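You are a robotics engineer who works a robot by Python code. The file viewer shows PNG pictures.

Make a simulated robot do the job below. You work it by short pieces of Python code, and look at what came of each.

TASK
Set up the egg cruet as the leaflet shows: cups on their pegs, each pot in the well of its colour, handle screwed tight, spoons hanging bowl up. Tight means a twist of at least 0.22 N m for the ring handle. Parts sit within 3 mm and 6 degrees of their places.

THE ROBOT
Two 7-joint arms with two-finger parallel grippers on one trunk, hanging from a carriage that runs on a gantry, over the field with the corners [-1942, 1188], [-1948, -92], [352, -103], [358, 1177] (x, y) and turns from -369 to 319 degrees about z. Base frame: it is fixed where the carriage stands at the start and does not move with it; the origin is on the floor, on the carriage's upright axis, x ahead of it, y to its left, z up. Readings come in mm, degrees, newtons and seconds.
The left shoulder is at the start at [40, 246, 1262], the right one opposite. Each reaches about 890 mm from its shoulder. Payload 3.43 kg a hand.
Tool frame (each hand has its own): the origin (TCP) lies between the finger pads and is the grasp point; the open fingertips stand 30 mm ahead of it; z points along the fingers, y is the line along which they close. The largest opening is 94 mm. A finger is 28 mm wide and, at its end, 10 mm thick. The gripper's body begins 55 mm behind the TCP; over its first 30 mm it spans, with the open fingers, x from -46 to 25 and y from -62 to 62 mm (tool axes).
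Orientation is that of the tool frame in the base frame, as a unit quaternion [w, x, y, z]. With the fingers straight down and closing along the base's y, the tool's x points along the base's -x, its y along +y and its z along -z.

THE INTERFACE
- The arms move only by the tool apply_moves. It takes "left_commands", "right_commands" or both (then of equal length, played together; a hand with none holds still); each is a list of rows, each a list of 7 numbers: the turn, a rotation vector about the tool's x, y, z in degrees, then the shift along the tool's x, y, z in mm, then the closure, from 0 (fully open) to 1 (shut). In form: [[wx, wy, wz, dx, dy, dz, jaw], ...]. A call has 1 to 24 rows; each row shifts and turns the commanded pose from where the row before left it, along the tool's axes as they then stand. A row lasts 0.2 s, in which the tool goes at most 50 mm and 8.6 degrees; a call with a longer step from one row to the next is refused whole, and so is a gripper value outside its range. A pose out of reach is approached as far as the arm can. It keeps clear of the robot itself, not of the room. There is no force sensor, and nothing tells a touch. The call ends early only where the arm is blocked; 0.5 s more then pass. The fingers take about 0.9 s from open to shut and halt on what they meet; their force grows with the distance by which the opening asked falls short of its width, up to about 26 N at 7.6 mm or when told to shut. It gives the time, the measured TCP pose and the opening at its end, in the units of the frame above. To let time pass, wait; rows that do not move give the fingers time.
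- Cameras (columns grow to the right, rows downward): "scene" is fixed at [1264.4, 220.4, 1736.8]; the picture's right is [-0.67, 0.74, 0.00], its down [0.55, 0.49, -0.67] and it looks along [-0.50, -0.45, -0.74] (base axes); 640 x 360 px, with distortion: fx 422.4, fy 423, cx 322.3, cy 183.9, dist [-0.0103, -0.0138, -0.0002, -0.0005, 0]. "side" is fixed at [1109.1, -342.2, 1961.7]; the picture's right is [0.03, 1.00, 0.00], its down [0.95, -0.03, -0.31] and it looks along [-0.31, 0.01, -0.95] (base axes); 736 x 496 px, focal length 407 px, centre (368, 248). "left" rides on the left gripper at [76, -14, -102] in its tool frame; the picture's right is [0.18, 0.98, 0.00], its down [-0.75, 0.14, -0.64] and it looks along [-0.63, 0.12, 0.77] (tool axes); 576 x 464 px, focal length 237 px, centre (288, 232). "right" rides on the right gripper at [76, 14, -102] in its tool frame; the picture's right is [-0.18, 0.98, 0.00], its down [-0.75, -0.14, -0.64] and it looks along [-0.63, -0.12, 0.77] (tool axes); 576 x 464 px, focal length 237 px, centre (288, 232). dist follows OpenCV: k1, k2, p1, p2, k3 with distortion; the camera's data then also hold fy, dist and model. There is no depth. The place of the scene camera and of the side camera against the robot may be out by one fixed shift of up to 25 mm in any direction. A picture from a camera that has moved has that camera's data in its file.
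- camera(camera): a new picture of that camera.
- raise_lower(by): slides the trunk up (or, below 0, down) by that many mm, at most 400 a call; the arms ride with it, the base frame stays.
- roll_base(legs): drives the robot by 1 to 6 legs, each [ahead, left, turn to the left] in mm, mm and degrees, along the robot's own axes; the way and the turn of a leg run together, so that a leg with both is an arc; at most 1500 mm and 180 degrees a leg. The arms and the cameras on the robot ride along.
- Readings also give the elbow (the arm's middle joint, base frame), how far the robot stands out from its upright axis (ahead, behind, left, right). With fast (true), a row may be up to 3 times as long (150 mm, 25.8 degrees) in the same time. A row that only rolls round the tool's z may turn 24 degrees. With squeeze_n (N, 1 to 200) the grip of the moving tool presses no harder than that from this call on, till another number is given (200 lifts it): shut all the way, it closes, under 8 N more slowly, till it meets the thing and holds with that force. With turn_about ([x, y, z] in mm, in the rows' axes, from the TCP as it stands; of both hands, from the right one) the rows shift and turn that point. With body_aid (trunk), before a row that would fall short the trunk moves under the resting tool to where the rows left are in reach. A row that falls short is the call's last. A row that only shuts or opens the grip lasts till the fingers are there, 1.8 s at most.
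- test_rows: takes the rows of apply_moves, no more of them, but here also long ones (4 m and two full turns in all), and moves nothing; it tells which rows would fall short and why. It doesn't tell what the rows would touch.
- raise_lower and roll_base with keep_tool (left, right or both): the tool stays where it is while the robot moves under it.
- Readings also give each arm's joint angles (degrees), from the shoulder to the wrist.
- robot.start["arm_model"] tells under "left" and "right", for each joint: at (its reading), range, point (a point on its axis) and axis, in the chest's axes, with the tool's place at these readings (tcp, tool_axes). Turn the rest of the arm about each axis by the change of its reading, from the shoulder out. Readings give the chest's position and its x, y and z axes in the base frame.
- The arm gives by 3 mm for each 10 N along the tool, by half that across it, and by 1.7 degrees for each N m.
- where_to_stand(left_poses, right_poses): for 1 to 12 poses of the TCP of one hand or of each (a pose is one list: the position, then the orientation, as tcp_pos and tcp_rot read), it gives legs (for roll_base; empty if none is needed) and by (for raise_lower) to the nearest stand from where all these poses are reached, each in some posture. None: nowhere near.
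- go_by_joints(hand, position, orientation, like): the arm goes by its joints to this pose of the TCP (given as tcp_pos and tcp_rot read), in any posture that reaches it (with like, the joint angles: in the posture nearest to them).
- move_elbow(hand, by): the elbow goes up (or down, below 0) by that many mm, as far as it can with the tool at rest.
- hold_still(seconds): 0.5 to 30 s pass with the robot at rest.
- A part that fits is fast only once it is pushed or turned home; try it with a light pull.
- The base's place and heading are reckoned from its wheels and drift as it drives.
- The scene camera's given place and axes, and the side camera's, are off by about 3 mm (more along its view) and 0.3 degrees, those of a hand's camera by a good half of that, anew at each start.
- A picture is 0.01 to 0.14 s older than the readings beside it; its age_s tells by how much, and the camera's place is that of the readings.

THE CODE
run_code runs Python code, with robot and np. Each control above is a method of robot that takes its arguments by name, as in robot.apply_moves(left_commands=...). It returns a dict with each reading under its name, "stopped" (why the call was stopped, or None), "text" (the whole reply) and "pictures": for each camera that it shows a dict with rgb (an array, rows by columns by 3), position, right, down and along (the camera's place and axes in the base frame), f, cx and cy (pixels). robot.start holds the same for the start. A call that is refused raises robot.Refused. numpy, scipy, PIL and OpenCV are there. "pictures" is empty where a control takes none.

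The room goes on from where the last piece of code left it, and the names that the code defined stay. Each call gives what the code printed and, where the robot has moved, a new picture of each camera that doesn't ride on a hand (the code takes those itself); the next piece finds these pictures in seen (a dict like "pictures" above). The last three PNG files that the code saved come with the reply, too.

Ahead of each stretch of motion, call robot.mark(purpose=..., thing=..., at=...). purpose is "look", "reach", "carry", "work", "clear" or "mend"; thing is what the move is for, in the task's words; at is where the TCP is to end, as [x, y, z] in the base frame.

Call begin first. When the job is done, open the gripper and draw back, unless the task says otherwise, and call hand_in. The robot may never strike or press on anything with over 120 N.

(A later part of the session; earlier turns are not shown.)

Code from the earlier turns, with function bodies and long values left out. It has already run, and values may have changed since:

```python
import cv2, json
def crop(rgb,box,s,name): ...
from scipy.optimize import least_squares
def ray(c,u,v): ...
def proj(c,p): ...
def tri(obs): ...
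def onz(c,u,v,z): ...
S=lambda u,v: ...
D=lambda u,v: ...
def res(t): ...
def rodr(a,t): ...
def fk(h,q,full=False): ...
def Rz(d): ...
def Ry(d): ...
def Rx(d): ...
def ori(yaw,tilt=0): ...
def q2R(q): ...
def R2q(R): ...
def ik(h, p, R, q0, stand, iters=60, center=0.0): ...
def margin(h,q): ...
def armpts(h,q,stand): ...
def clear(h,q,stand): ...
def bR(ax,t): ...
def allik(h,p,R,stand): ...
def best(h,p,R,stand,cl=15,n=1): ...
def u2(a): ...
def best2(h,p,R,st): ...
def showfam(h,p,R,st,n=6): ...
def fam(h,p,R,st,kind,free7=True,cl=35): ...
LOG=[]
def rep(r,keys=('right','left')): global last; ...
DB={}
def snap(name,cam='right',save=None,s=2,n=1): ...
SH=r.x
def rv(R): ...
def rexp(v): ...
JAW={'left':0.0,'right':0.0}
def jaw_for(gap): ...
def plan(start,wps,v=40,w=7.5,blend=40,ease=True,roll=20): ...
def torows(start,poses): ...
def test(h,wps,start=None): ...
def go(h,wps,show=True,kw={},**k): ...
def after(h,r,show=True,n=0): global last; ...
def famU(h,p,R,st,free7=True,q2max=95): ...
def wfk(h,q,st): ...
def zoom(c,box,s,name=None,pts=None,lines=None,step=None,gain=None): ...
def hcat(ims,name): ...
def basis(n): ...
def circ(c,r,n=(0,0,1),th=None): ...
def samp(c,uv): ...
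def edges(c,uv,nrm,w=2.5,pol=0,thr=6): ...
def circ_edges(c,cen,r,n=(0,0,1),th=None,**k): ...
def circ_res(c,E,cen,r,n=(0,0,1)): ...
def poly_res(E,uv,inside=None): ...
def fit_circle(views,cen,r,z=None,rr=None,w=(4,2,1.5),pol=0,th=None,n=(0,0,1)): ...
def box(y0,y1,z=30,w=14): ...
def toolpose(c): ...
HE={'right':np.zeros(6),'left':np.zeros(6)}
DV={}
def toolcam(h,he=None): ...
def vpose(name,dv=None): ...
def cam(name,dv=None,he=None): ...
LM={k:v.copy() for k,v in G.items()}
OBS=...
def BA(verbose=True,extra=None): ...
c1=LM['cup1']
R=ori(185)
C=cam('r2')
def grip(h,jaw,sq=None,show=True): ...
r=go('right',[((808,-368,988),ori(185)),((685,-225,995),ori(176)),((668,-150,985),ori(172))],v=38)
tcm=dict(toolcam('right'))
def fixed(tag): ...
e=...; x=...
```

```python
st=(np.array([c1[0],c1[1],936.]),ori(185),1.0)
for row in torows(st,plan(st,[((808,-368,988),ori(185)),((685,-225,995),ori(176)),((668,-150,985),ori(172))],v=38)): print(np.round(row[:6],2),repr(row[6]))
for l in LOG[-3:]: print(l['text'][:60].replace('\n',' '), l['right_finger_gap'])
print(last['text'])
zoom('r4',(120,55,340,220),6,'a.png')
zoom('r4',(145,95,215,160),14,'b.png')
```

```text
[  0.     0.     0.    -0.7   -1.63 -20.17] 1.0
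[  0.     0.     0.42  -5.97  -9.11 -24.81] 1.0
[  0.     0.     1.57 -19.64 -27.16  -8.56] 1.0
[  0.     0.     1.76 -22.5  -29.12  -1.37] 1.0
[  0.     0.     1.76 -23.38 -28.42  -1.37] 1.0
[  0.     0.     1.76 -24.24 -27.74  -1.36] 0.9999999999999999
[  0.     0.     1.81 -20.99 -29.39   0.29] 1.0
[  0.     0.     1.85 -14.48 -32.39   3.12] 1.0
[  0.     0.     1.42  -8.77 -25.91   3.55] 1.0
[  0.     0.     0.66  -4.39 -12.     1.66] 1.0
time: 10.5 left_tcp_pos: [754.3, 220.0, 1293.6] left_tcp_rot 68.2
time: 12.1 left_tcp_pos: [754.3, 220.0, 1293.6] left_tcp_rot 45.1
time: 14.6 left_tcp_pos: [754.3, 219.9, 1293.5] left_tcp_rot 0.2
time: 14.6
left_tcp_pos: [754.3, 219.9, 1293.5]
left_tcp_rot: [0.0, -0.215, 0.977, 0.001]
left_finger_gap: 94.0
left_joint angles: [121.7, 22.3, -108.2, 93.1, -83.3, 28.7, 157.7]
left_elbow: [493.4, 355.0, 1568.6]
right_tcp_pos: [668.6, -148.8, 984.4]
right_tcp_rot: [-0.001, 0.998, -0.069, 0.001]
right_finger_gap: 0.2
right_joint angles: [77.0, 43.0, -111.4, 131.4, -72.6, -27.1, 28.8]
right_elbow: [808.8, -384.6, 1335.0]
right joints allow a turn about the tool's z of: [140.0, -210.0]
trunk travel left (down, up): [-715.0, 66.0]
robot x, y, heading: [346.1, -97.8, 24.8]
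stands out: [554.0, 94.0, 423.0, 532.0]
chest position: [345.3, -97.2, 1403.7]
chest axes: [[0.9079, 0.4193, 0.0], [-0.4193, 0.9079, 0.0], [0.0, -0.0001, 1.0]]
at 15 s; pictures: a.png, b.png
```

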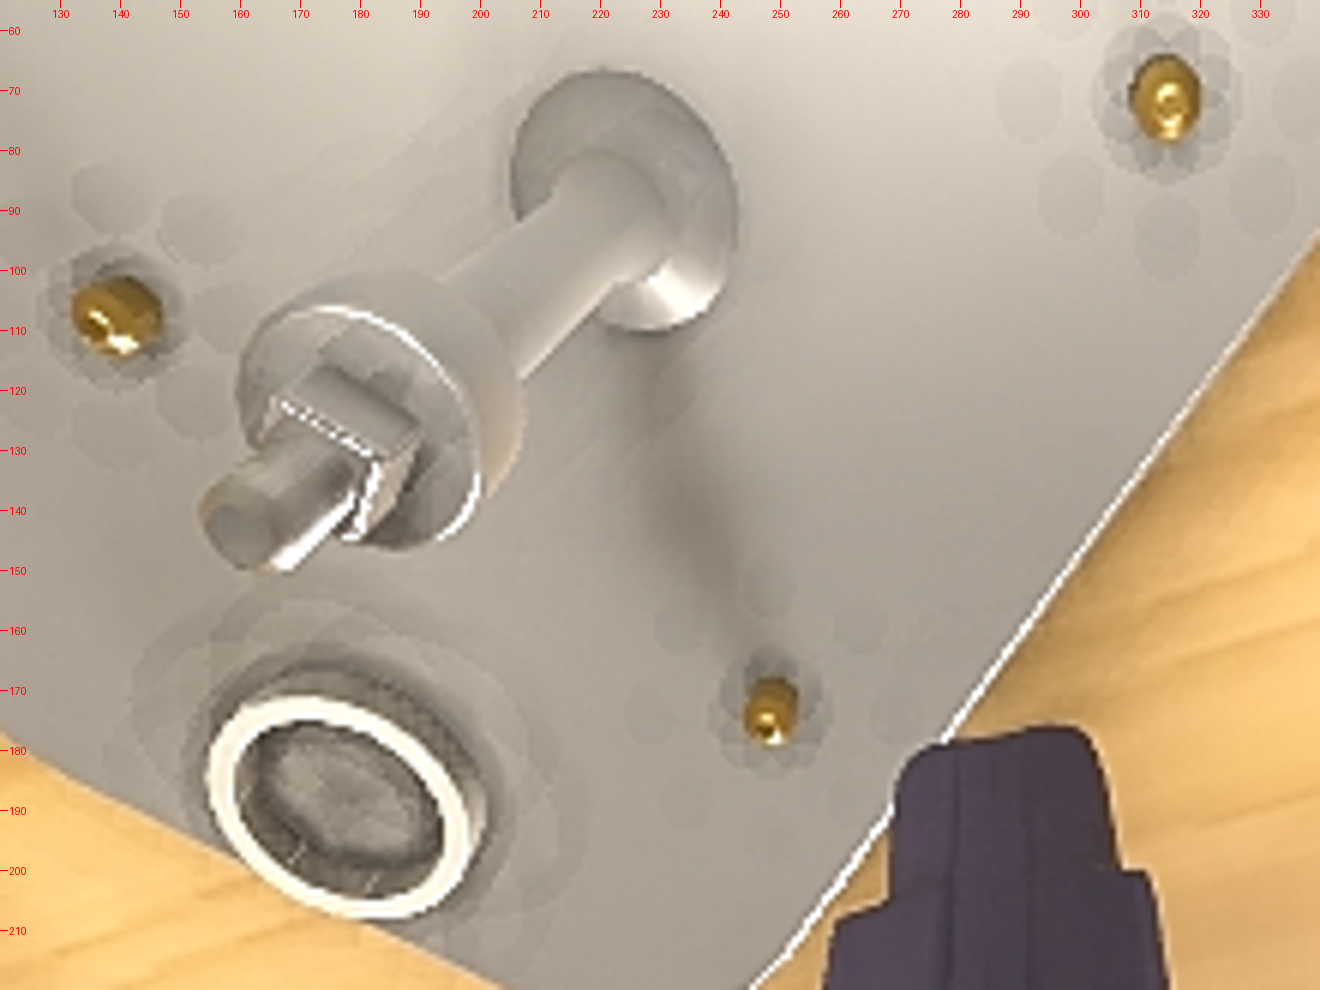

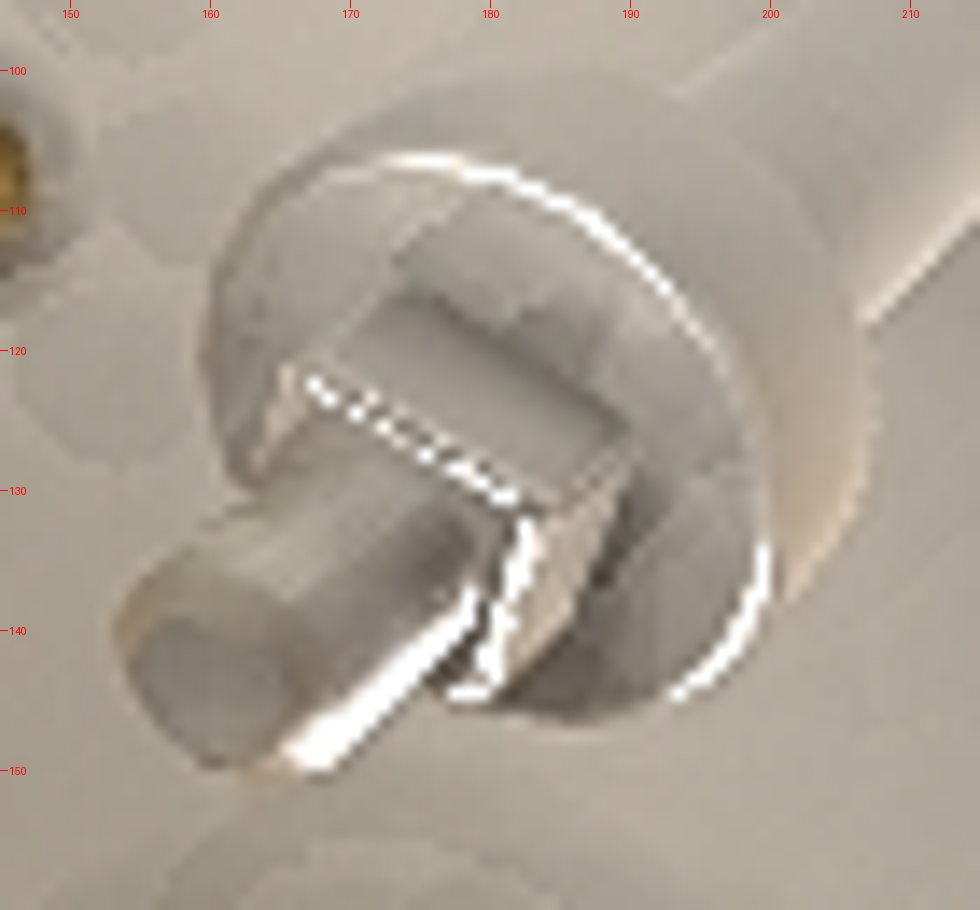

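```python
def pegblob(name,k):
    c=cam(name);uv=proj(c,LM[k]);d=np.linalg.norm(LM[k]-c['position']);w=int(9*237/d*1.6)+4
    x0,y0=int(uv[0])-w,int(uv[1])-w
    if x0<0 or y0<0 or x0+2*w>=576 or y0+2*w>=464: return None
    a=cv2.resize(c['rgb'][y0:y0+2*w,x0:x0+2*w],None,fx=8,fy=8,interpolation=cv2.INTER_CUBIC).astype(float)
    sat=(a[...,0]-a[...,2])/(a[...,0]+20)
    bg=np.median(a.sum(-1));m=((sat>0.38)|((a.sum(-1)>735)&(bg<660))).astype(np.uint8)
    n,lab,stt,cen=cv2.connectedComponentsWithStats(m)
    if n<2: return None
    i=1+np.argmin(np.linalg.norm(cen[1:]-8*w,axis=1)+1e3*(stt[1:,4]<200))
    hull=cv2.convexHull(np.argwhere(lab==i)[:,::-1].astype(np.int32));M=cv2.moments(hull)
    return x0+(M['m10']/M['m00']+.5)/8,y0+(M['m01']/M['m00']+.5)/8,np.sqrt(M['m00']/np.pi)/8*d/237
OBS=[o for o in OBS if not(o[0] in('r0','r1') and o[1].startswith('peg'))]
for v,ks in (('r0','CD'),('r1','ACD'),('r2','AB'),('r4','ABC')):
    for k in ks:
        b=pegblob(v,'peg'+k);print(v,k,np.array(b),proj(cam(v),LM['peg'+k]));OBS.append((v,'peg'+k,b[0],b[1],0.3))
OBS.append(('r4','posttop',160.0,144.3,0.4))
def addcirc(v,k,r,sig=0.3,pol=0,th=None,w=(3,2,1.5)):
    C=cam(v);x,e,Es=fit_circle([C],LM[k],r,z=LM[k][2],pol=pol,th=th,w=w);print(v,k,x,e)
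    global OBS
    OBS=[o for o in OBS if o[:2]!=(v,k)]+[(v,k,*proj(C,x[:3]),sig)];return x,Es[0]
addcirc('r2','cup1',22.3,0.2,-1)
x,E=addcirc('r4','wellW',18,0.3,-1);zoom('r4',(145,155,210,215),10,'a.png',pts=E,lines=[proj(cam('r4'),circ(x[:3],x[3]))])
BA()
```

```text
r0 C [401.91  35.56   6.16] [401.61  34.69]
r0 D [348.48  60.79   4.82] [348.34  59.76]
r1 A [139.61 256.15   5.66] [139.73 256.25]
r1 C [ 68.43 217.89   7.19] [ 68.25 218.06]
r1 D [ 97.64 172.16   6.61] [ 97.92 172.06]
r2 A [ 78.05 315.19   7.36] [ 77.66 314.9 ]
r2 B [112.18 281.     6.51] [111.68 280.65]
r4 A [248.56 173.52   4.43] [250.81 172.01]
r4 B [314.4   71.49   5.25] [317.89  68.04]
r4 C [139.53 107.67   6.44] [141.29 105.2 ]
r2 cup1 [ 810.41 -372.45  922.05   22.19] 0.10900345269487703
r4 wellW [670.43 -38.85 889.67  19.67] 0.12435196947852944
HE [ 2.27 -0.1   1.93  0.03  0.1   0.18] sd [0.45 0.36 0.71 0.09 0.11 0.11] pad [13.29 29.73] cost 26.301558013973214 79
l0 [-0.11  0.02 -0.06  0.01  0.02 -0.01] []
r0 [-0.21  0.14  0.19  0.03  0.04  0.07] []
r1 [ 0.    0.27  0.24  0.01  0.05 -0.07] []
r2 [ 0.16  0.21 -0.05 -0.01 -0.01 -0.03] []
r4 [ 0.16 -0.78 -0.34  0.01 -0.02 -0.03] []
sc0 [ 0.23  0.91  1.    0.06 -0.08  0.03] []
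sd0 [ 1.12 -3.07  4.03  0.03 -0.03 -0.11] [('sp4bowl', [0.1, 0.7])]
cross [ 945.78 -225.67  887.39] [0.76 0.79 1.96]
cup1 [ 809.09 -372.17  919.8 ] [0.6  0.38 1.24]
cup2 [ 769.11 -556.07  907.28] [1.47 1.66 2.95]
cup3 [ 847.62 -553.43  905.2 ] [1.   1.39 2.48]
pegA [ 664.13 -109.64  886.37] [0.72 0.71 1.21]
pegB [ 719.44 -185.43  886.44] [0.5  0.51 1.06]
pegC [739.92 -54.08 886.32] [0.59 0.77 1.23]
pegD [ 795.6  -129.7   885.92] [0.53 0.67 1.21]
pepper [ 992.47 -151.67  919.61] [1.02 1.04 2.21]
posttop [ 729.42 -118.84  994.74] [0.6  0.82 1.13]
salt [897.74  11.87 905.62] [1.1  1.11 2.27]
sp1bowl [ 876.77 -484.07  883.15] [0.7  1.42 2.57]
sp1tip [ 985.71 -485.6   880.78] [0.91 1.21 2.37]
sp4bowl [ 876.8  -340.48  882.53] [0.57 0.54 1.9 ]
sp4tip [ 985.73 -341.7   879.54] [0.81 0.91 2.15]
wellK [ 787.58 -198.57  887.1 ] [0.76 0.71 1.86]
wellW [671.43 -40.21 890.05] [0.8  0.96 1.44]
at 15 s; pictures: a.png
```

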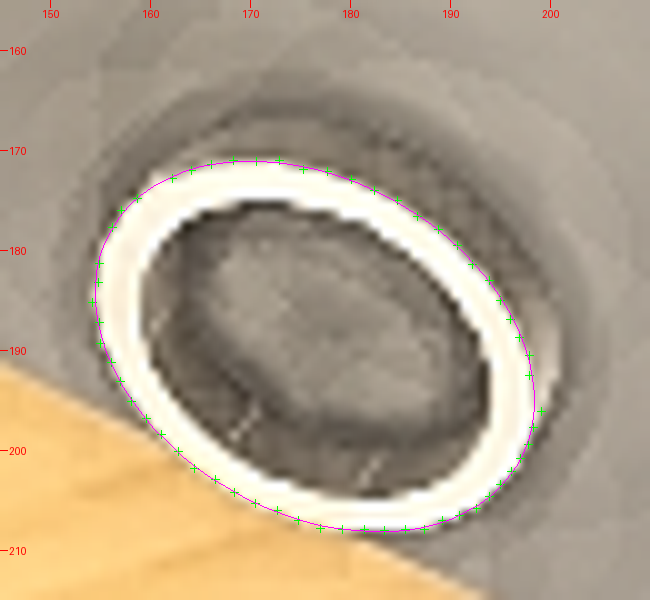

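```python
def torows(start,poses):
    rows=[];p,R=start[0],start[1]
    for p2,R2,j in poses:
        rows.append([float(x) for x in np.r_[np.degrees(rv(R.T@R2)),R.T@(p2-p)]]+[round(float(np.clip(j,0,1)),4)]);p,R=p2,R2
    return rows
c1=LM['cup1']+[-3.2,0.8,0];R=ori(185)
robot.mark(purpose='mend',thing='egg cup',at=[806,-371,926])
r=go('right',[((695,-235,992),ori(177),jaw_for(55)),((c1[0],c1[1],985),R,jaw_for(66)),((c1[0],c1[1],926),R)],v=38,blend=28)
c,_=snap('r5','right','a.png',n=2)
tcm=toolcam('right')
x,e,Es=fit_circle([dict(tcm,rgb=c['rgb'])],[0,0,6],22.6,rr=22.6,pol=-1);print(x,e)
```

```text
rows 10 t=17.2 right pos [806.6, -369.9, 925.4] err [ 0.71  1.47 -0.6 ] rot err [-0.    0.11 -0.19] gap 65.7 q [75.5, 79.5, -116.7, 110.5, -51.7, -15.6, -44.0] el [701.6, -568.3, 1367.2] chest z 1403.3 stopped None
[-0.51  0.76  5.61 22.6 ] 0.10590683172576958
at 17 s; pictures: scene, side, a.png
```

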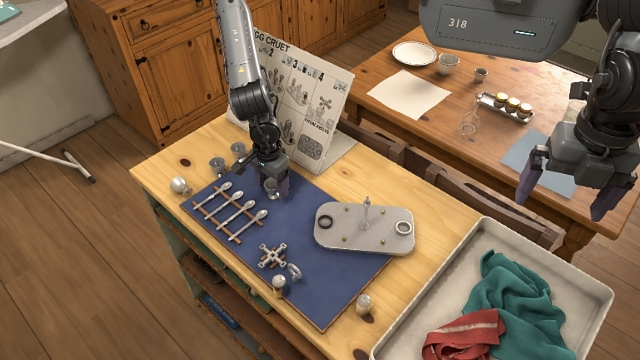

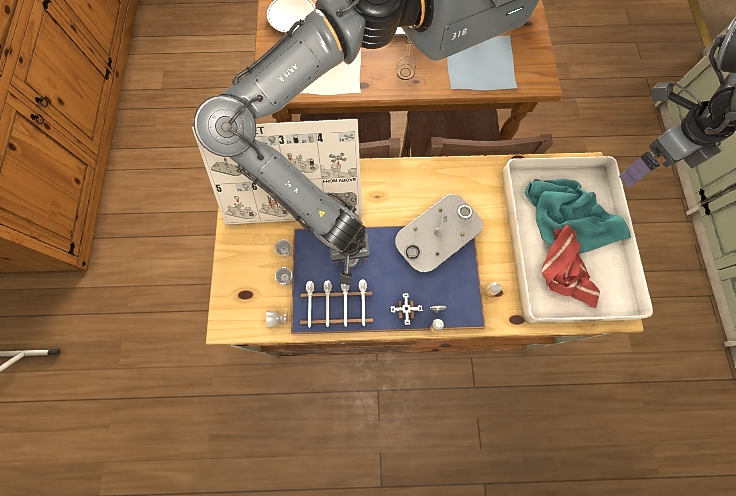

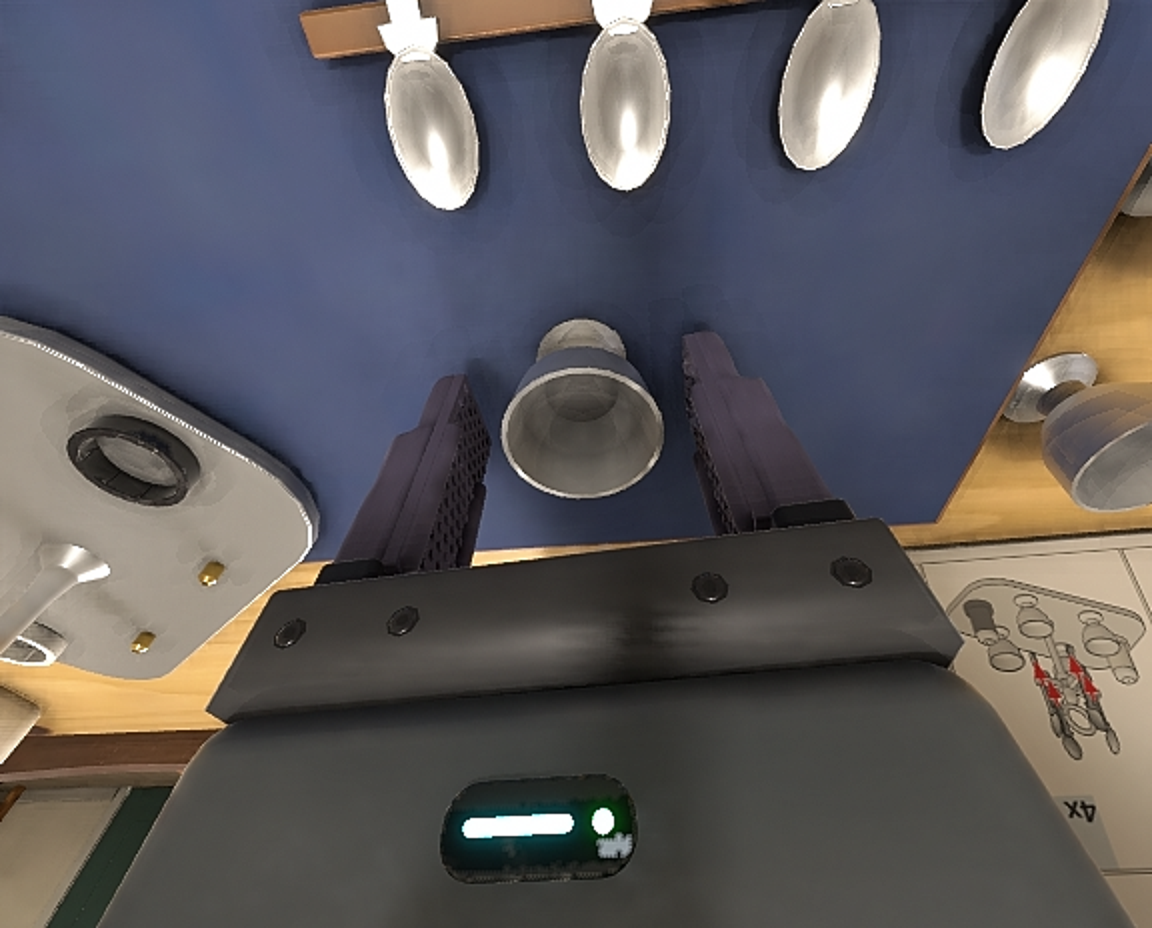

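```python
r=grip('right',1.0,200)
c,_=snap('r6','right',n=2)
robot.mark(purpose='carry',thing='egg cup',at=[664,-110,937])
r=go('right',[((c1[0],c1[1],941),R)],v=8)
c,_=snap('r7','right',n=2)
for n in('r6','r7'):
    x,e,Es=fit_circle([dict(tcm,rgb=DB[n]['rgb'])],[0,0,5.6],22.6,rr=22.6,pol=-1,th=np.r_[-60:61:5,120:241:5]+90);print(n,x,e)
hcat([zoom('r6',(220,145,370,290),4.5),zoom('r7',(220,145,370,290),4.5)],'a.png')
```

```text
rows 1 t=18.4 right pos [806.8, -370.1, 925.3] err [ 0.91  1.27 -0.7 ] rot err [-0.    0.11 -0.19] gap 44.6 q [75.5, 79.5, -116.7, 110.5, -51.7, -15.6, -44.1] el [701.6, -568.3, 1367.2] chest z 1403.3 stopped None
rows 4 t=19.6 right pos [807.6, -372.1, 940.7] err [ 1.71 -0.73 -0.3 ] rot err [-0.    0.11 -0.19] gap 44.6 q [76.9, 81.3, -115.4, 112.5, -54.5, -15.4, -43.5] el [689.7, -573.5, 1371.4] chest z 1403.3 stopped None
r6 [-0.8  -0.02  5.72 22.6 ] 0.13105167708278231
r7 [-0.75 -0.05  5.66 22.6 ] 0.17224655878240275
at 20 s; pictures: scene, side, a.png
```

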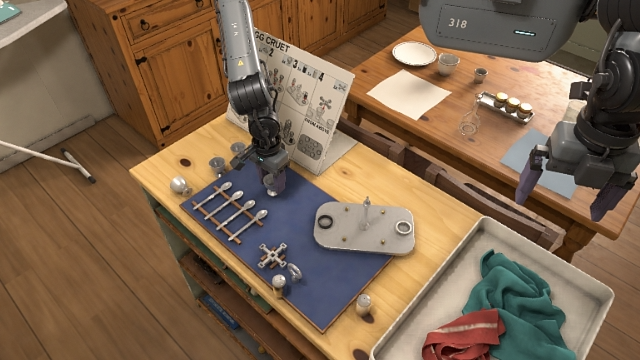

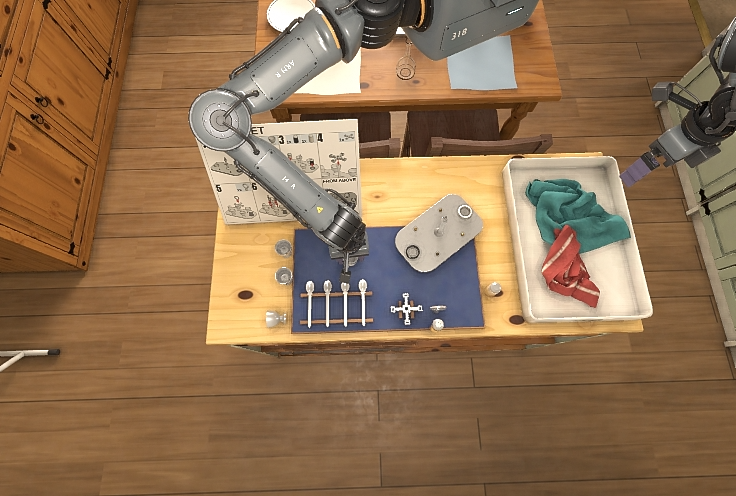

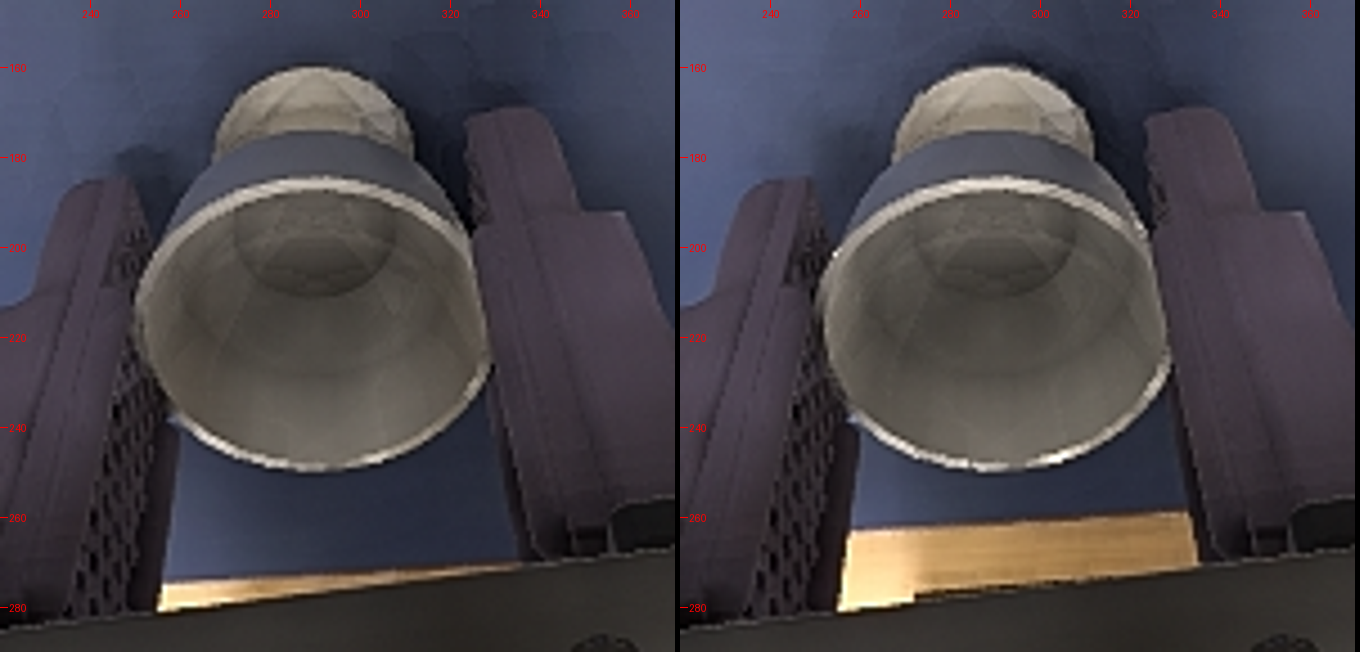

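```python
robot.mark(purpose='carry',thing='egg cup',at=[795,-130,938])
R=ori(178)
r=go('right',[((806,-360,975),ori(185)),((797,-165,968),R)],v=36)
c,_=snap('r8','right','a.png',n=2)
x,e,Es=fit_circle([dict(tcm,rgb=c['rgb'])],[0,0,5.6],22.6,rr=22.6,pol=0,th=np.r_[-60:61:5,120:241:5]+90);print(x,e)
for k in 'ABCD':
    b=pegblob('r8','peg'+k);print(k,b,proj(cam('r8'),LM['peg'+k]))
```

```text
rows 8 t=21.5 right pos [797.1, -165.2, 968.3] err [ 0.1 -0.2  0.3] rot err [0.   0.   0.05] gap 44.6 q [80.6, 50.2, -110.3, 113.2, -66.6, -16.3, -2.6] el [798.2, -426.8, 1349.1] chest z 1399.8 stopped None
[-1.2  -0.35  6.29 22.6 ] 0.2972623751826347
A (268.25505358462675, 275.9900036954915, np.float64(4.064950774156461)) [268.04 276.72]
B (327.6249299589092, 233.70146152409413, np.float64(2.606294312509622)) [326.11 231.01]
C (195.60586890243903, 237.55208841463414, np.float64(4.9566496643795706)) [195.48 237.59]
D (248.7523593634345, 173.2746807920059, np.float64(4.500720974587542)) [248.21 173.12]
at 22 s; pictures: scene, side, a.png
```

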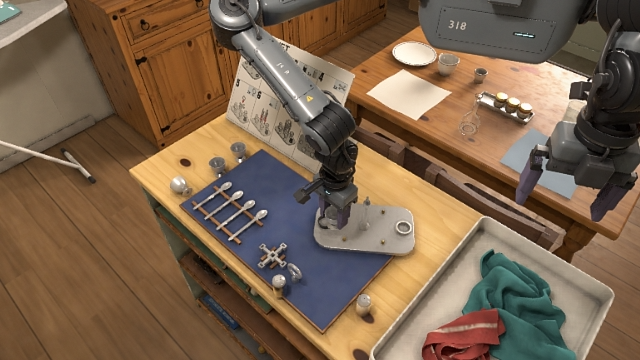

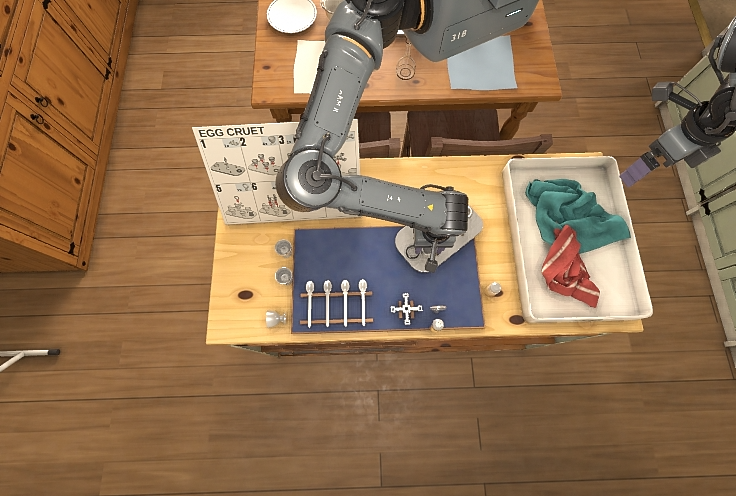

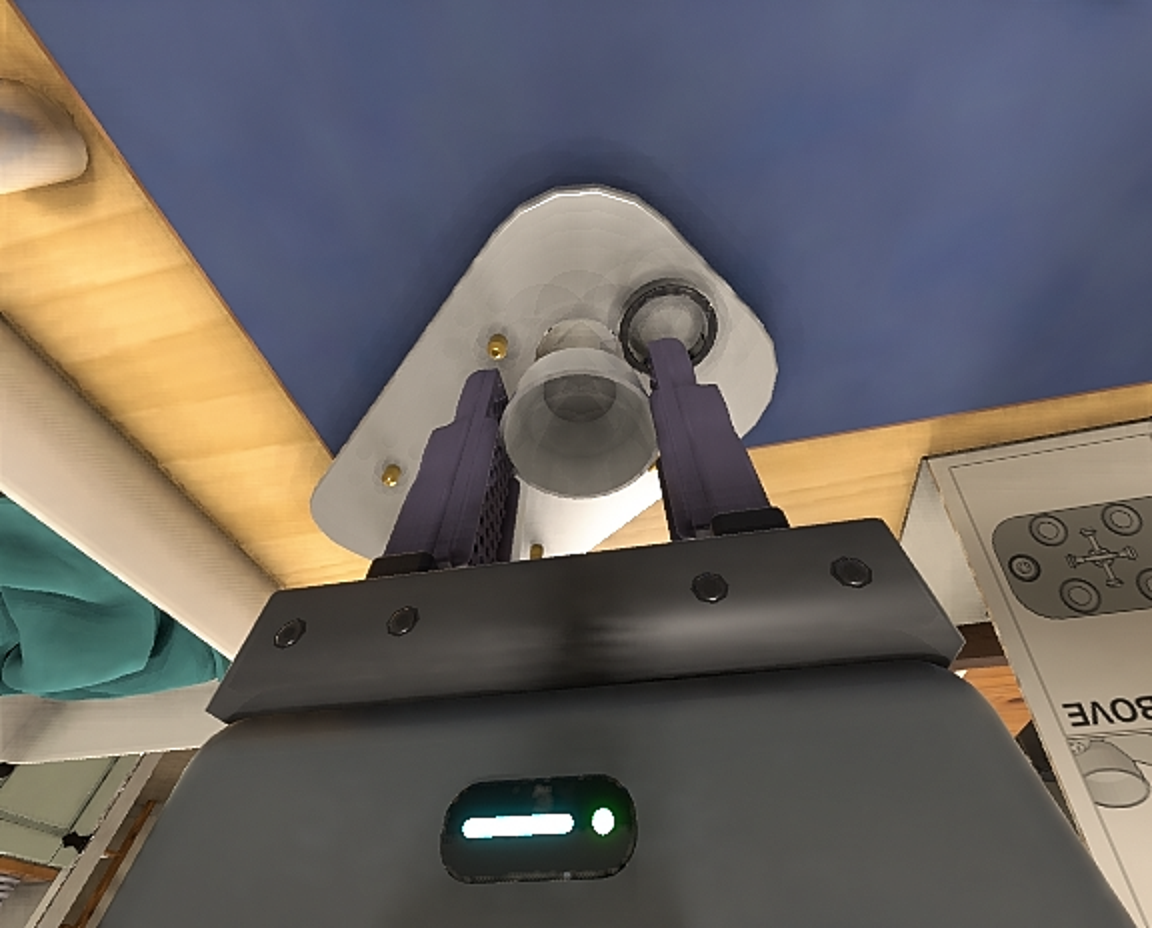

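```python
for v,ks in (('r5','AB'),('r8','CD')):
    for k in ks:
        b=pegblob(v,'peg'+k);OBS.append((v,'peg'+k,b[0],b[1],0.3))
BA(False)
print(HE['right'],{k:LM[k] for k in LM if k[:3] in('peg','pos','cup')})
tcm=toolcam('right')
pc=np.mean([LM['peg'+k] for k in 'ABCD'],0);print(pc)
x,e,Es=fit_circle([cam(v) for v in('r1','r2','r4','r5')],[pc[0],pc[1],882],15,w=(2.5,1.5,1.2));print('post base',x,e)
ims=[]
for v,E in zip(('r1','r2','r4','r5'),Es):
    u=proj(cam(v),x[:3]);ims.append(zoom(v,(u[0]-28,u[1]-28,u[0]+28,u[1]+28),6,pts=E,lines=[proj(cam(v),circ(x[:3],x[3]))]))
hcat(ims,'a.png')
# foot of the cup, tool frame, axis known
C=dict(tcm,rgb=DB['r7']['rgb'])
xr,e,_=fit_circle([C],[0,0,5.6],22.6,rr=22.6,pol=-1,th=np.r_[-60:61:5,120:241:5]+90);print('rim',xr)
E=circ_edges(C,[xr[0],xr[1],55],16,th=np.arange(-80,81,5),w=4,pol=-1)
s=least_squares(lambda y:circ_res(C,E,[xr[0],xr[1],y[0]],y[1]),[55,16],loss='soft_l1',f_scale=.3);print('foot z,r',s.x,np.abs(s.fun).mean())
zoom('r7',(250,150,330,200),10,'b.png',pts=E,lines=[proj(C,circ([xr[0],xr[1],s.x[0]],s.x[1]))])
zoom('r5',(0,150,180,350),5,'c.png')
```

```text
[ 2.27 -0.09  1.93  0.03  0.1   0.18] {'pegA': array([ 664.02, -109.72,  886.25]), 'pegB': array([ 719.41, -185.54,  886.32]), 'pegC': array([739.89, -54.11, 886.22]), 'pegD': array([ 795.55, -129.95,  886.04]), 'posttop': array([ 729.38, -118.92,  994.7 ]), 'postbase': array([ 729.95, -119.3 ,  885.88]), 'cup1': array([ 809.05, -372.26,  919.74]), 'cup2': array([ 769.06, -556.18,  907.25]), 'cup3': array([ 847.59, -553.53,  905.22]), 'cup4foot': array([ 960.5 , -545.63,  885.81])}
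[ 729.72 -119.83  886.21]
post base [ 729.58 -119.91  882.28   13.93] 0.21426667300258986
rim [-0.75 -0.05  5.66 22.6 ]
foot z,r [51.58 15.81] 0.21846106718796776
at 22 s; pictures: a.png, b.png, c.png
```

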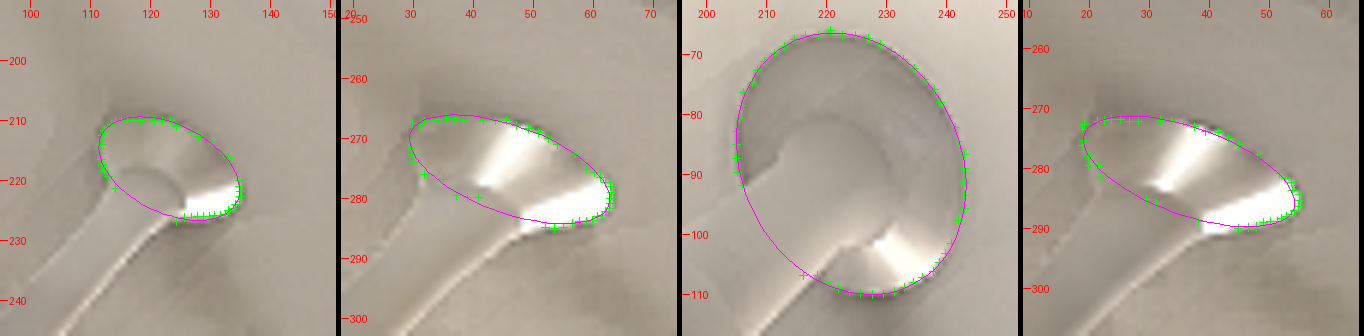

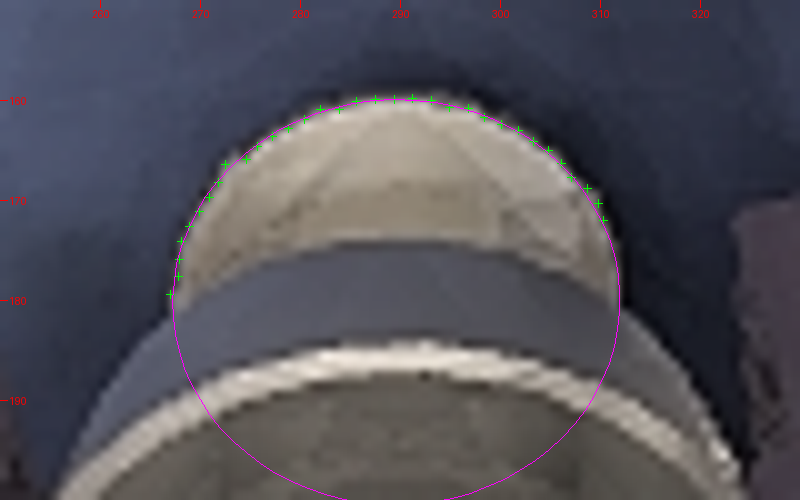

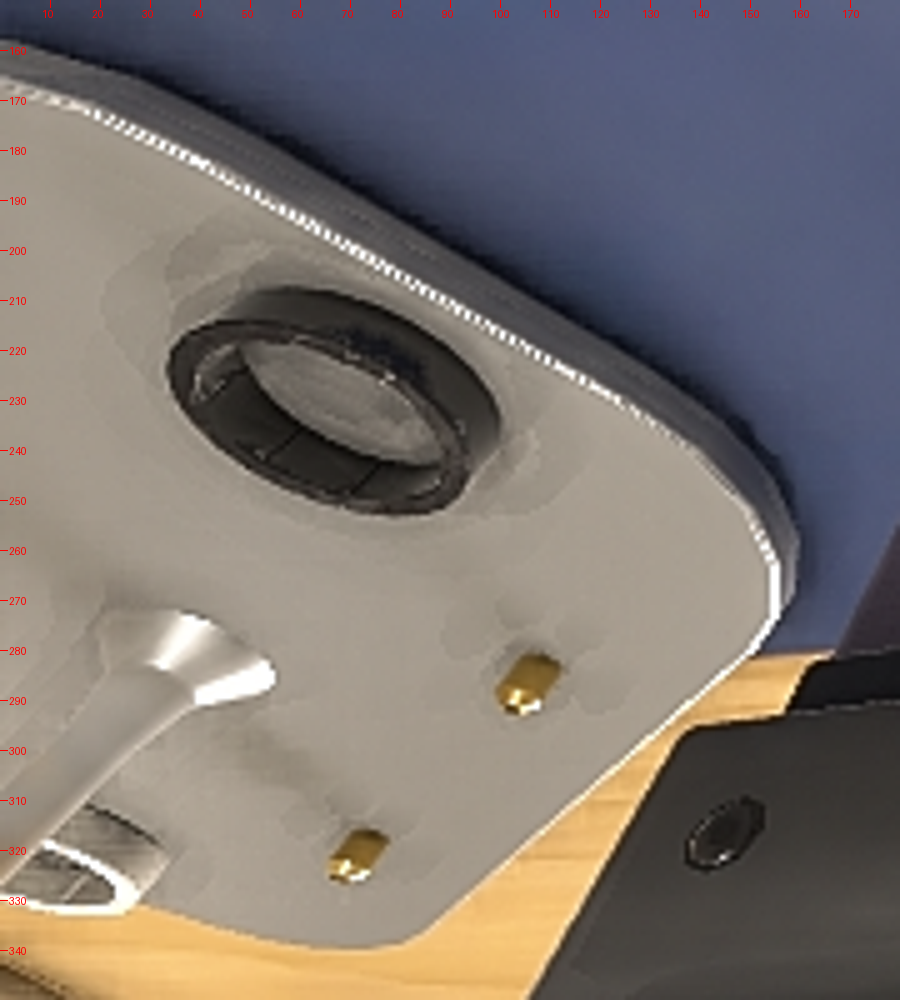

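```python
def target_from(view,world_pt,tool_pt,Rn,h='right'):
    """commanded TCP so that tool_pt meets world_pt (as estimated in that view)"""
    p,Rv=vpose(view);c=DB[view]
    off=c['cp']-p   # command minus actual, in that view
    return np.array(world_pt)-Rn@np.array(tool_pt)+off
b=pegblob('r8','pegD');pg=onz(cam('r8'),b[0],b[1],886.1);print(pg)
T=target_from('r8',pg,[-0.75,-0.05,0],R);print(T)
r=go('right',[((T[0],T[1],958),R),((T[0],T[1],942),R)],v=14,blend=8)
c,_=snap('r9','right','a.png',n=2)
def inhand(n,z0=5.6):
    x,e,Es=fit_circle([dict(tcm,rgb=DB[n]['rgb'])],[0,0,z0],22.6,rr=22.6,pol=0,w=(2,1.2),th=np.r_[-60:61:5,120:241:5]+90);return x,e
print(inhand('r9'))
def camshift(v,obs):
    """actual TCP position from landmarks seen in view v"""
    def f(d):
        C=cam(v,np.r_[d,0,0,0]);return np.concatenate([proj(C,LM[k])-[u,w] for k,u,w in obs]+[d/5])
    s=least_squares(f,np.zeros(3));return vpose(v,np.r_[s.x,0,0,0])[0],s.fun[:-3]
for k in 'ABC': print(k,pegblob('r9','peg'+k),proj(cam('r9'),LM['peg'+k]))
```

```text
[ 795.53 -130.03  886.1 ]
[ 796.05 -130.1   885.73]
rows 6 t=23.0 right pos [796.3, -129.5, 942.1] err [0.25 0.6  0.1 ] rot err [-0.   -0.11  0.05] gap 44.6 q [77.5, 43.0, -110.7, 106.7, -64.1, -17.0, -1.8] el [807.6, -385.1, 1332.3] chest z 1404.3 stopped None
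(array([-1.13, -0.2 ,  6.29, 22.6 ]), np.float64(0.2303924657993643))
A (304.66677807486633, 274.3038101604278, np.float64(1.0751703964695976)) [297.97 290.47]
B (379.75, 237.4375, np.float64(0.2895281079265658)) [369.48 242.15]
C None [222.26 249.23]
at 23 s; pictures: scene, side, a.png
```

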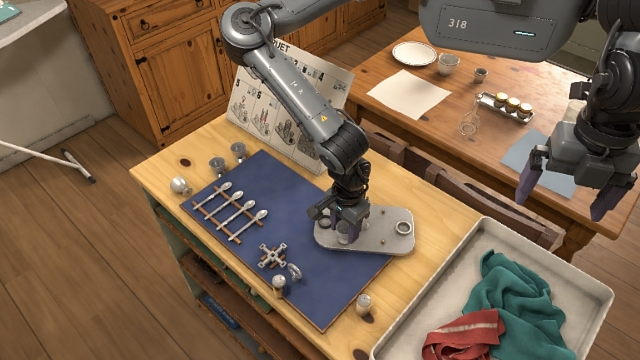

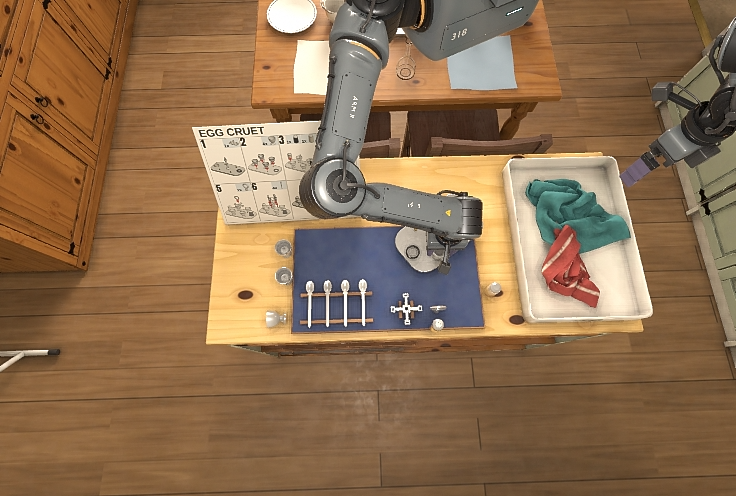

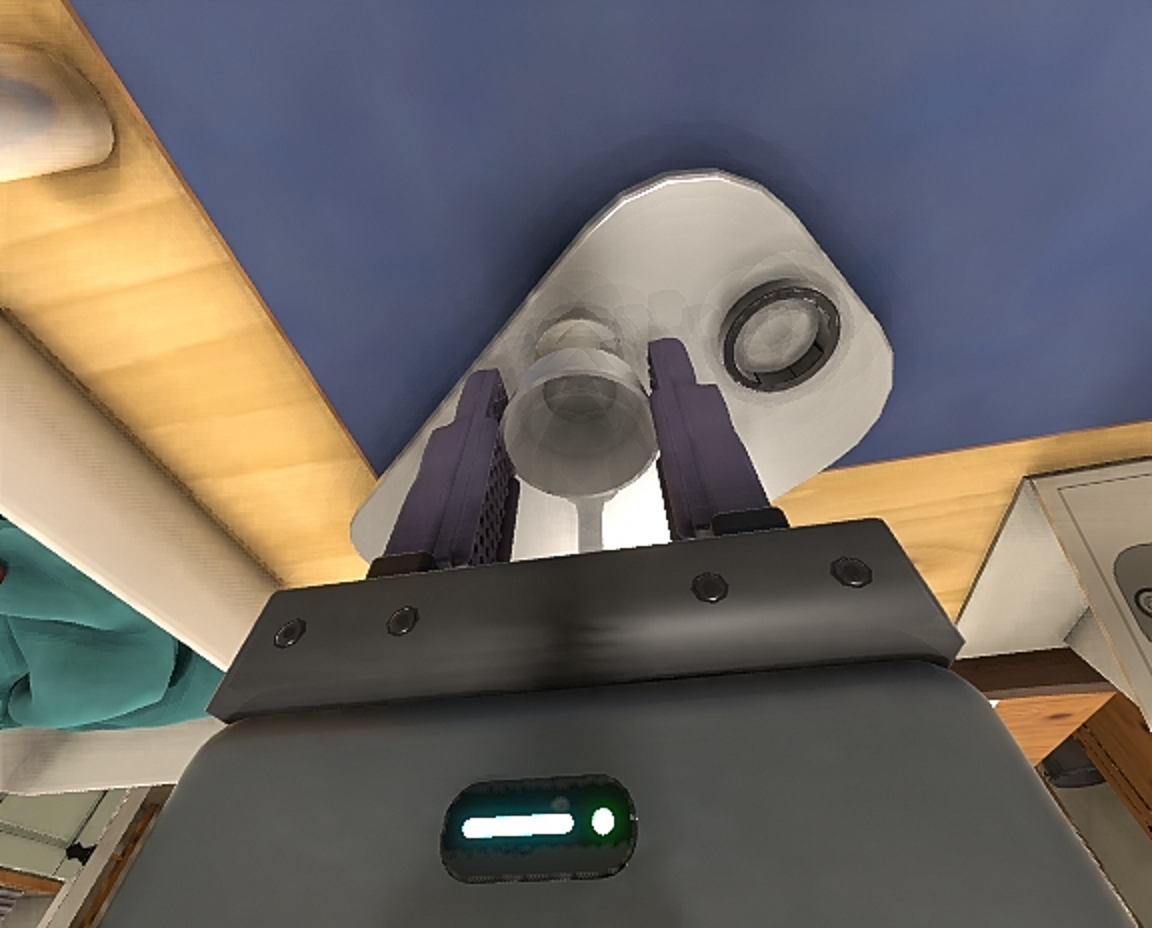

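```python
robot.mark(purpose='work',thing='egg cup',at=[796,-130,934.5])
r=go('right',[((T[0],T[1],934.5),R)],v=4)
c,_=snap('r10','right',n=2)
print(inhand('r10'))
def wellfit(v,cen,r=19.6,pol=1,**k):
    C=cam(v);x,e,Es=fit_circle([C],cen,r,rr=r,pol=pol,**k);return x,e,Es[0]
ims=[]
for v in('r9','r10'):
    x,e,E=wellfit(v,[787.6,-198.6,890],w=(3,1.5,1.2));p,Rv=vpose(v);print(v,x,e,'well rel TCP',x[:3]-p,'reading',DB[v]['tp'],'cam',DB[v]['position'])
    ims.append(zoom(v,(250,125,430,215),4,pts=E))
hcat(ims,'a.png')
```

```text
rows 4 t=23.9 right pos [796.4, -130.7, 936.4] err [ 0.35 -0.6   1.9 ] rot err [0.   0.   0.17] gap 44.6 q [76.9, 42.7, -110.8, 106.0, -63.6, -17.3, -2.4] el [806.5, -386.3, 1328.5] chest z 1404.4 stopped None
(array([-0.79, -0.09,  5.83, 22.6 ]), np.float64(0.19878515087732918))
r9 [ 786.94 -199.19  889.63   19.6 ] 0.19924228466344485 well rel TCP [ -9.38 -69.54 -52.73] reading [ 796.3 -129.5  942.1] cam [ 871.9 -145.9 1045.1]
r10 [ 787.34 -200.15  889.25   19.6 ] 0.20160891796170788 well rel TCP [ -9.52 -69.43 -47.6 ] reading [ 796.4 -130.7  936.4] cam [ 872.7 -147.2 1039.4]
at 24 s; pictures: scene, side, a.png
```

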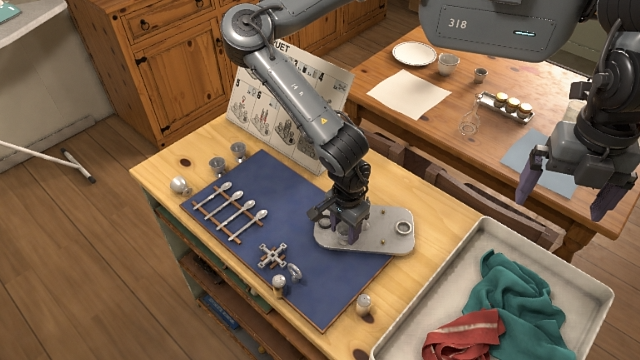

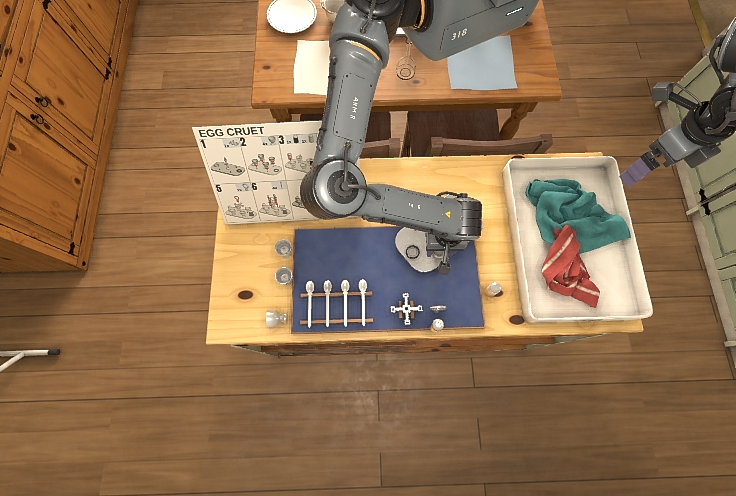

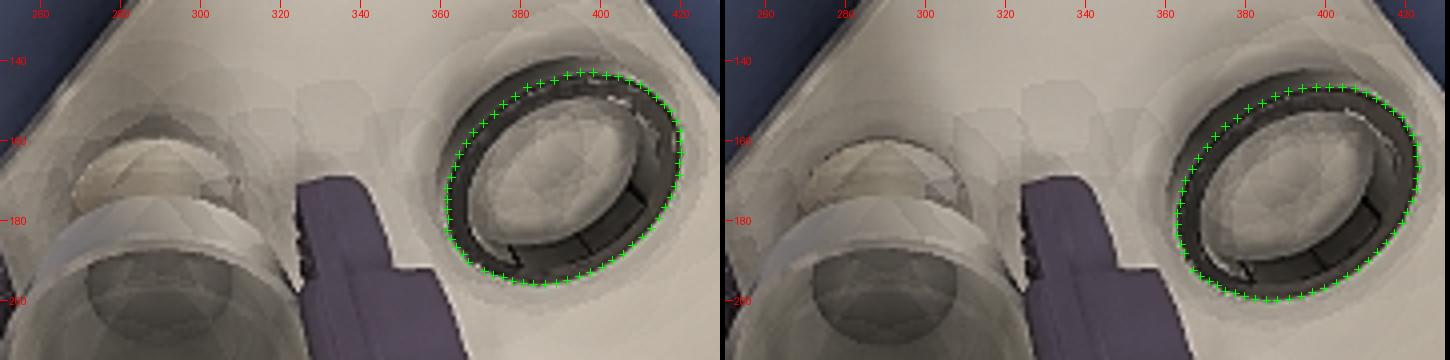

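```python
DB['r10']['contact']=True
r=go('right',[((T[0],T[1],931),R)],v=3)
c,_=snap('r11','right',n=2);c['contact']=True
r=go('right',[((T[0],T[1],939.5),R)],v=4)
c,_=snap('r12','right',n=2);c['contact']=True
ims=[]
for v in('r10','r11','r12'):
    x,e,E=wellfit(v,[787.3,-199.6,889.5],w=(2,1.5,1.2));p,Rv=vpose(v);print(v,'well rel TCP',x[:3]-p,'reading',DB[v]['tp'],'cam',DB[v]['position'],inhand(v)[0])
    ims.append(zoom(v,(250,135,350,215),4.5))
hcat(ims,'a.png')
```

```text
rows 3 t=24.7 right pos [796.6, -130.6, 936.3] err [ 0.55 -0.5   5.3 ] rot err [ 0.11 -0.12  0.17] gap 44.6 q [76.8, 42.7, -110.8, 106.0, -63.5, -17.4, -2.5] el [806.5, -386.3, 1328.5] chest z 1404.5 stopped None
rows 4 t=26.0 right pos [795.6, -129.8, 940.2] err [-0.45  0.3   0.7 ] rot err [-0.   -0.11  0.05] gap 44.6 q [77.1, 43.0, -110.6, 106.4, -64.0, -17.3, -2.1] el [807.3, -383.9, 1332.1] chest z 1404.3 stopped None
r10 well rel TCP [ -9.51 -69.42 -47.58] reading [ 796.4 -130.7  936.4] cam [ 872.7 -147.2 1039.4] [-0.79 -0.09  5.83 22.6 ]
r11 well rel TCP [ -9.79 -69.55 -47.8 ] reading [ 796.6 -130.6  936.3] cam [ 872.8 -147.2 1039.4] [-0.64 -0.03  5.5  22.6 ]
r12 well rel TCP [ -9.33 -69.2  -50.44] reading [ 795.6 -129.8  940.2] cam [ 872.7 -146.7 1041.8] [-0.73 -0.04  5.56 22.6 ]
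at 26 s; pictures: scene, side, a.png
```

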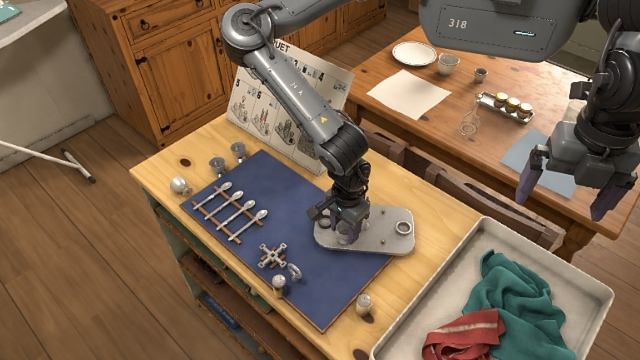

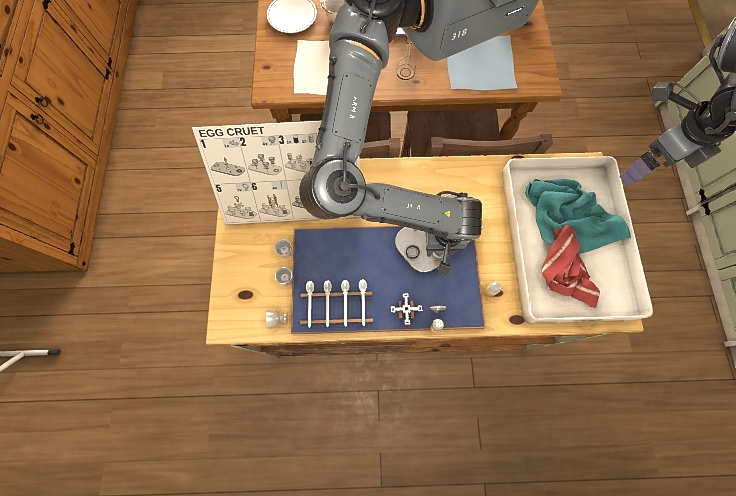

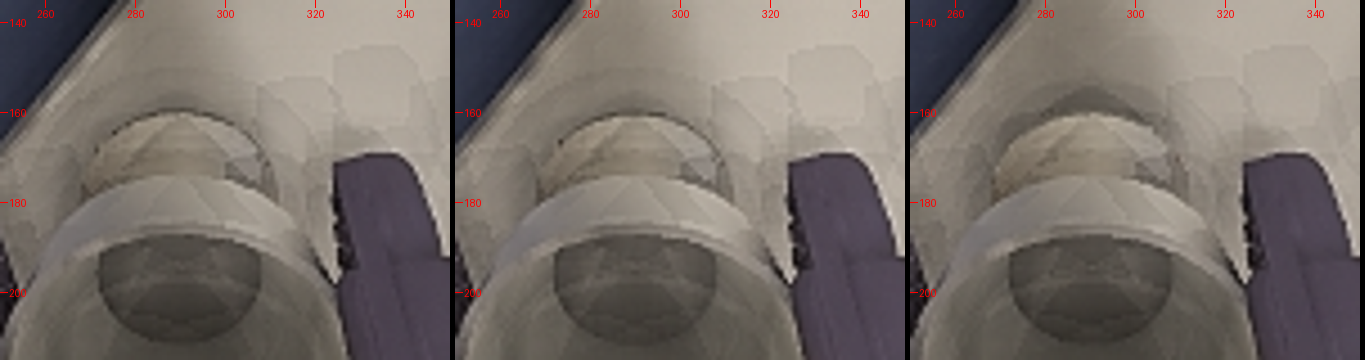

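```python
robot.mark(purpose='carry',thing='egg cup',at=[796,-130,935.8])
r=go('right',[((T[0],T[1],935.8),R)],v=4)
robot.mark(purpose='clear',thing='egg cup',at=[796,-140,990])
r=grip('right',jaw_for(62))
c3=LM['cup3']
Wp=[((T[0],T[1]-2,1000),R),((835,-430,1010),ori(220)),((c3[0],c3[1],985),ori(240))]
print(test('right',Wp+[((c3[0],c3[1],912),ori(240)),((c3[0],c3[1],990),ori(240)),((805,-120,1015),ori(255)),((740,-54,1000),ori(262)),((740,-54,935),ori(262))]))
```

```text
rows 3 t=26.8 right pos [796.4, -130.8, 937.1] err [ 0.35 -0.7   1.3 ] rot err [0.   0.   0.05] gap 44.6 q [76.7, 42.8, -110.6, 106.0, -63.6, -17.4, -2.4] el [809.2, -386.3, 1329.9] chest z 1404.4 stopped None
rows 1 t=27.6 right pos [796.6, -130.2, 935.1] err [ 0.55 -0.1  -0.7 ] rot err [0.   0.   0.05] gap 61.8 q [76.6, 42.8, -110.7, 105.9, -63.5, -17.4, -2.6] el [806.5, -384.9, 1329.2] chest z 1404.3 stopped None
every row is in reach
at 28 s; pictures: scene, side
```

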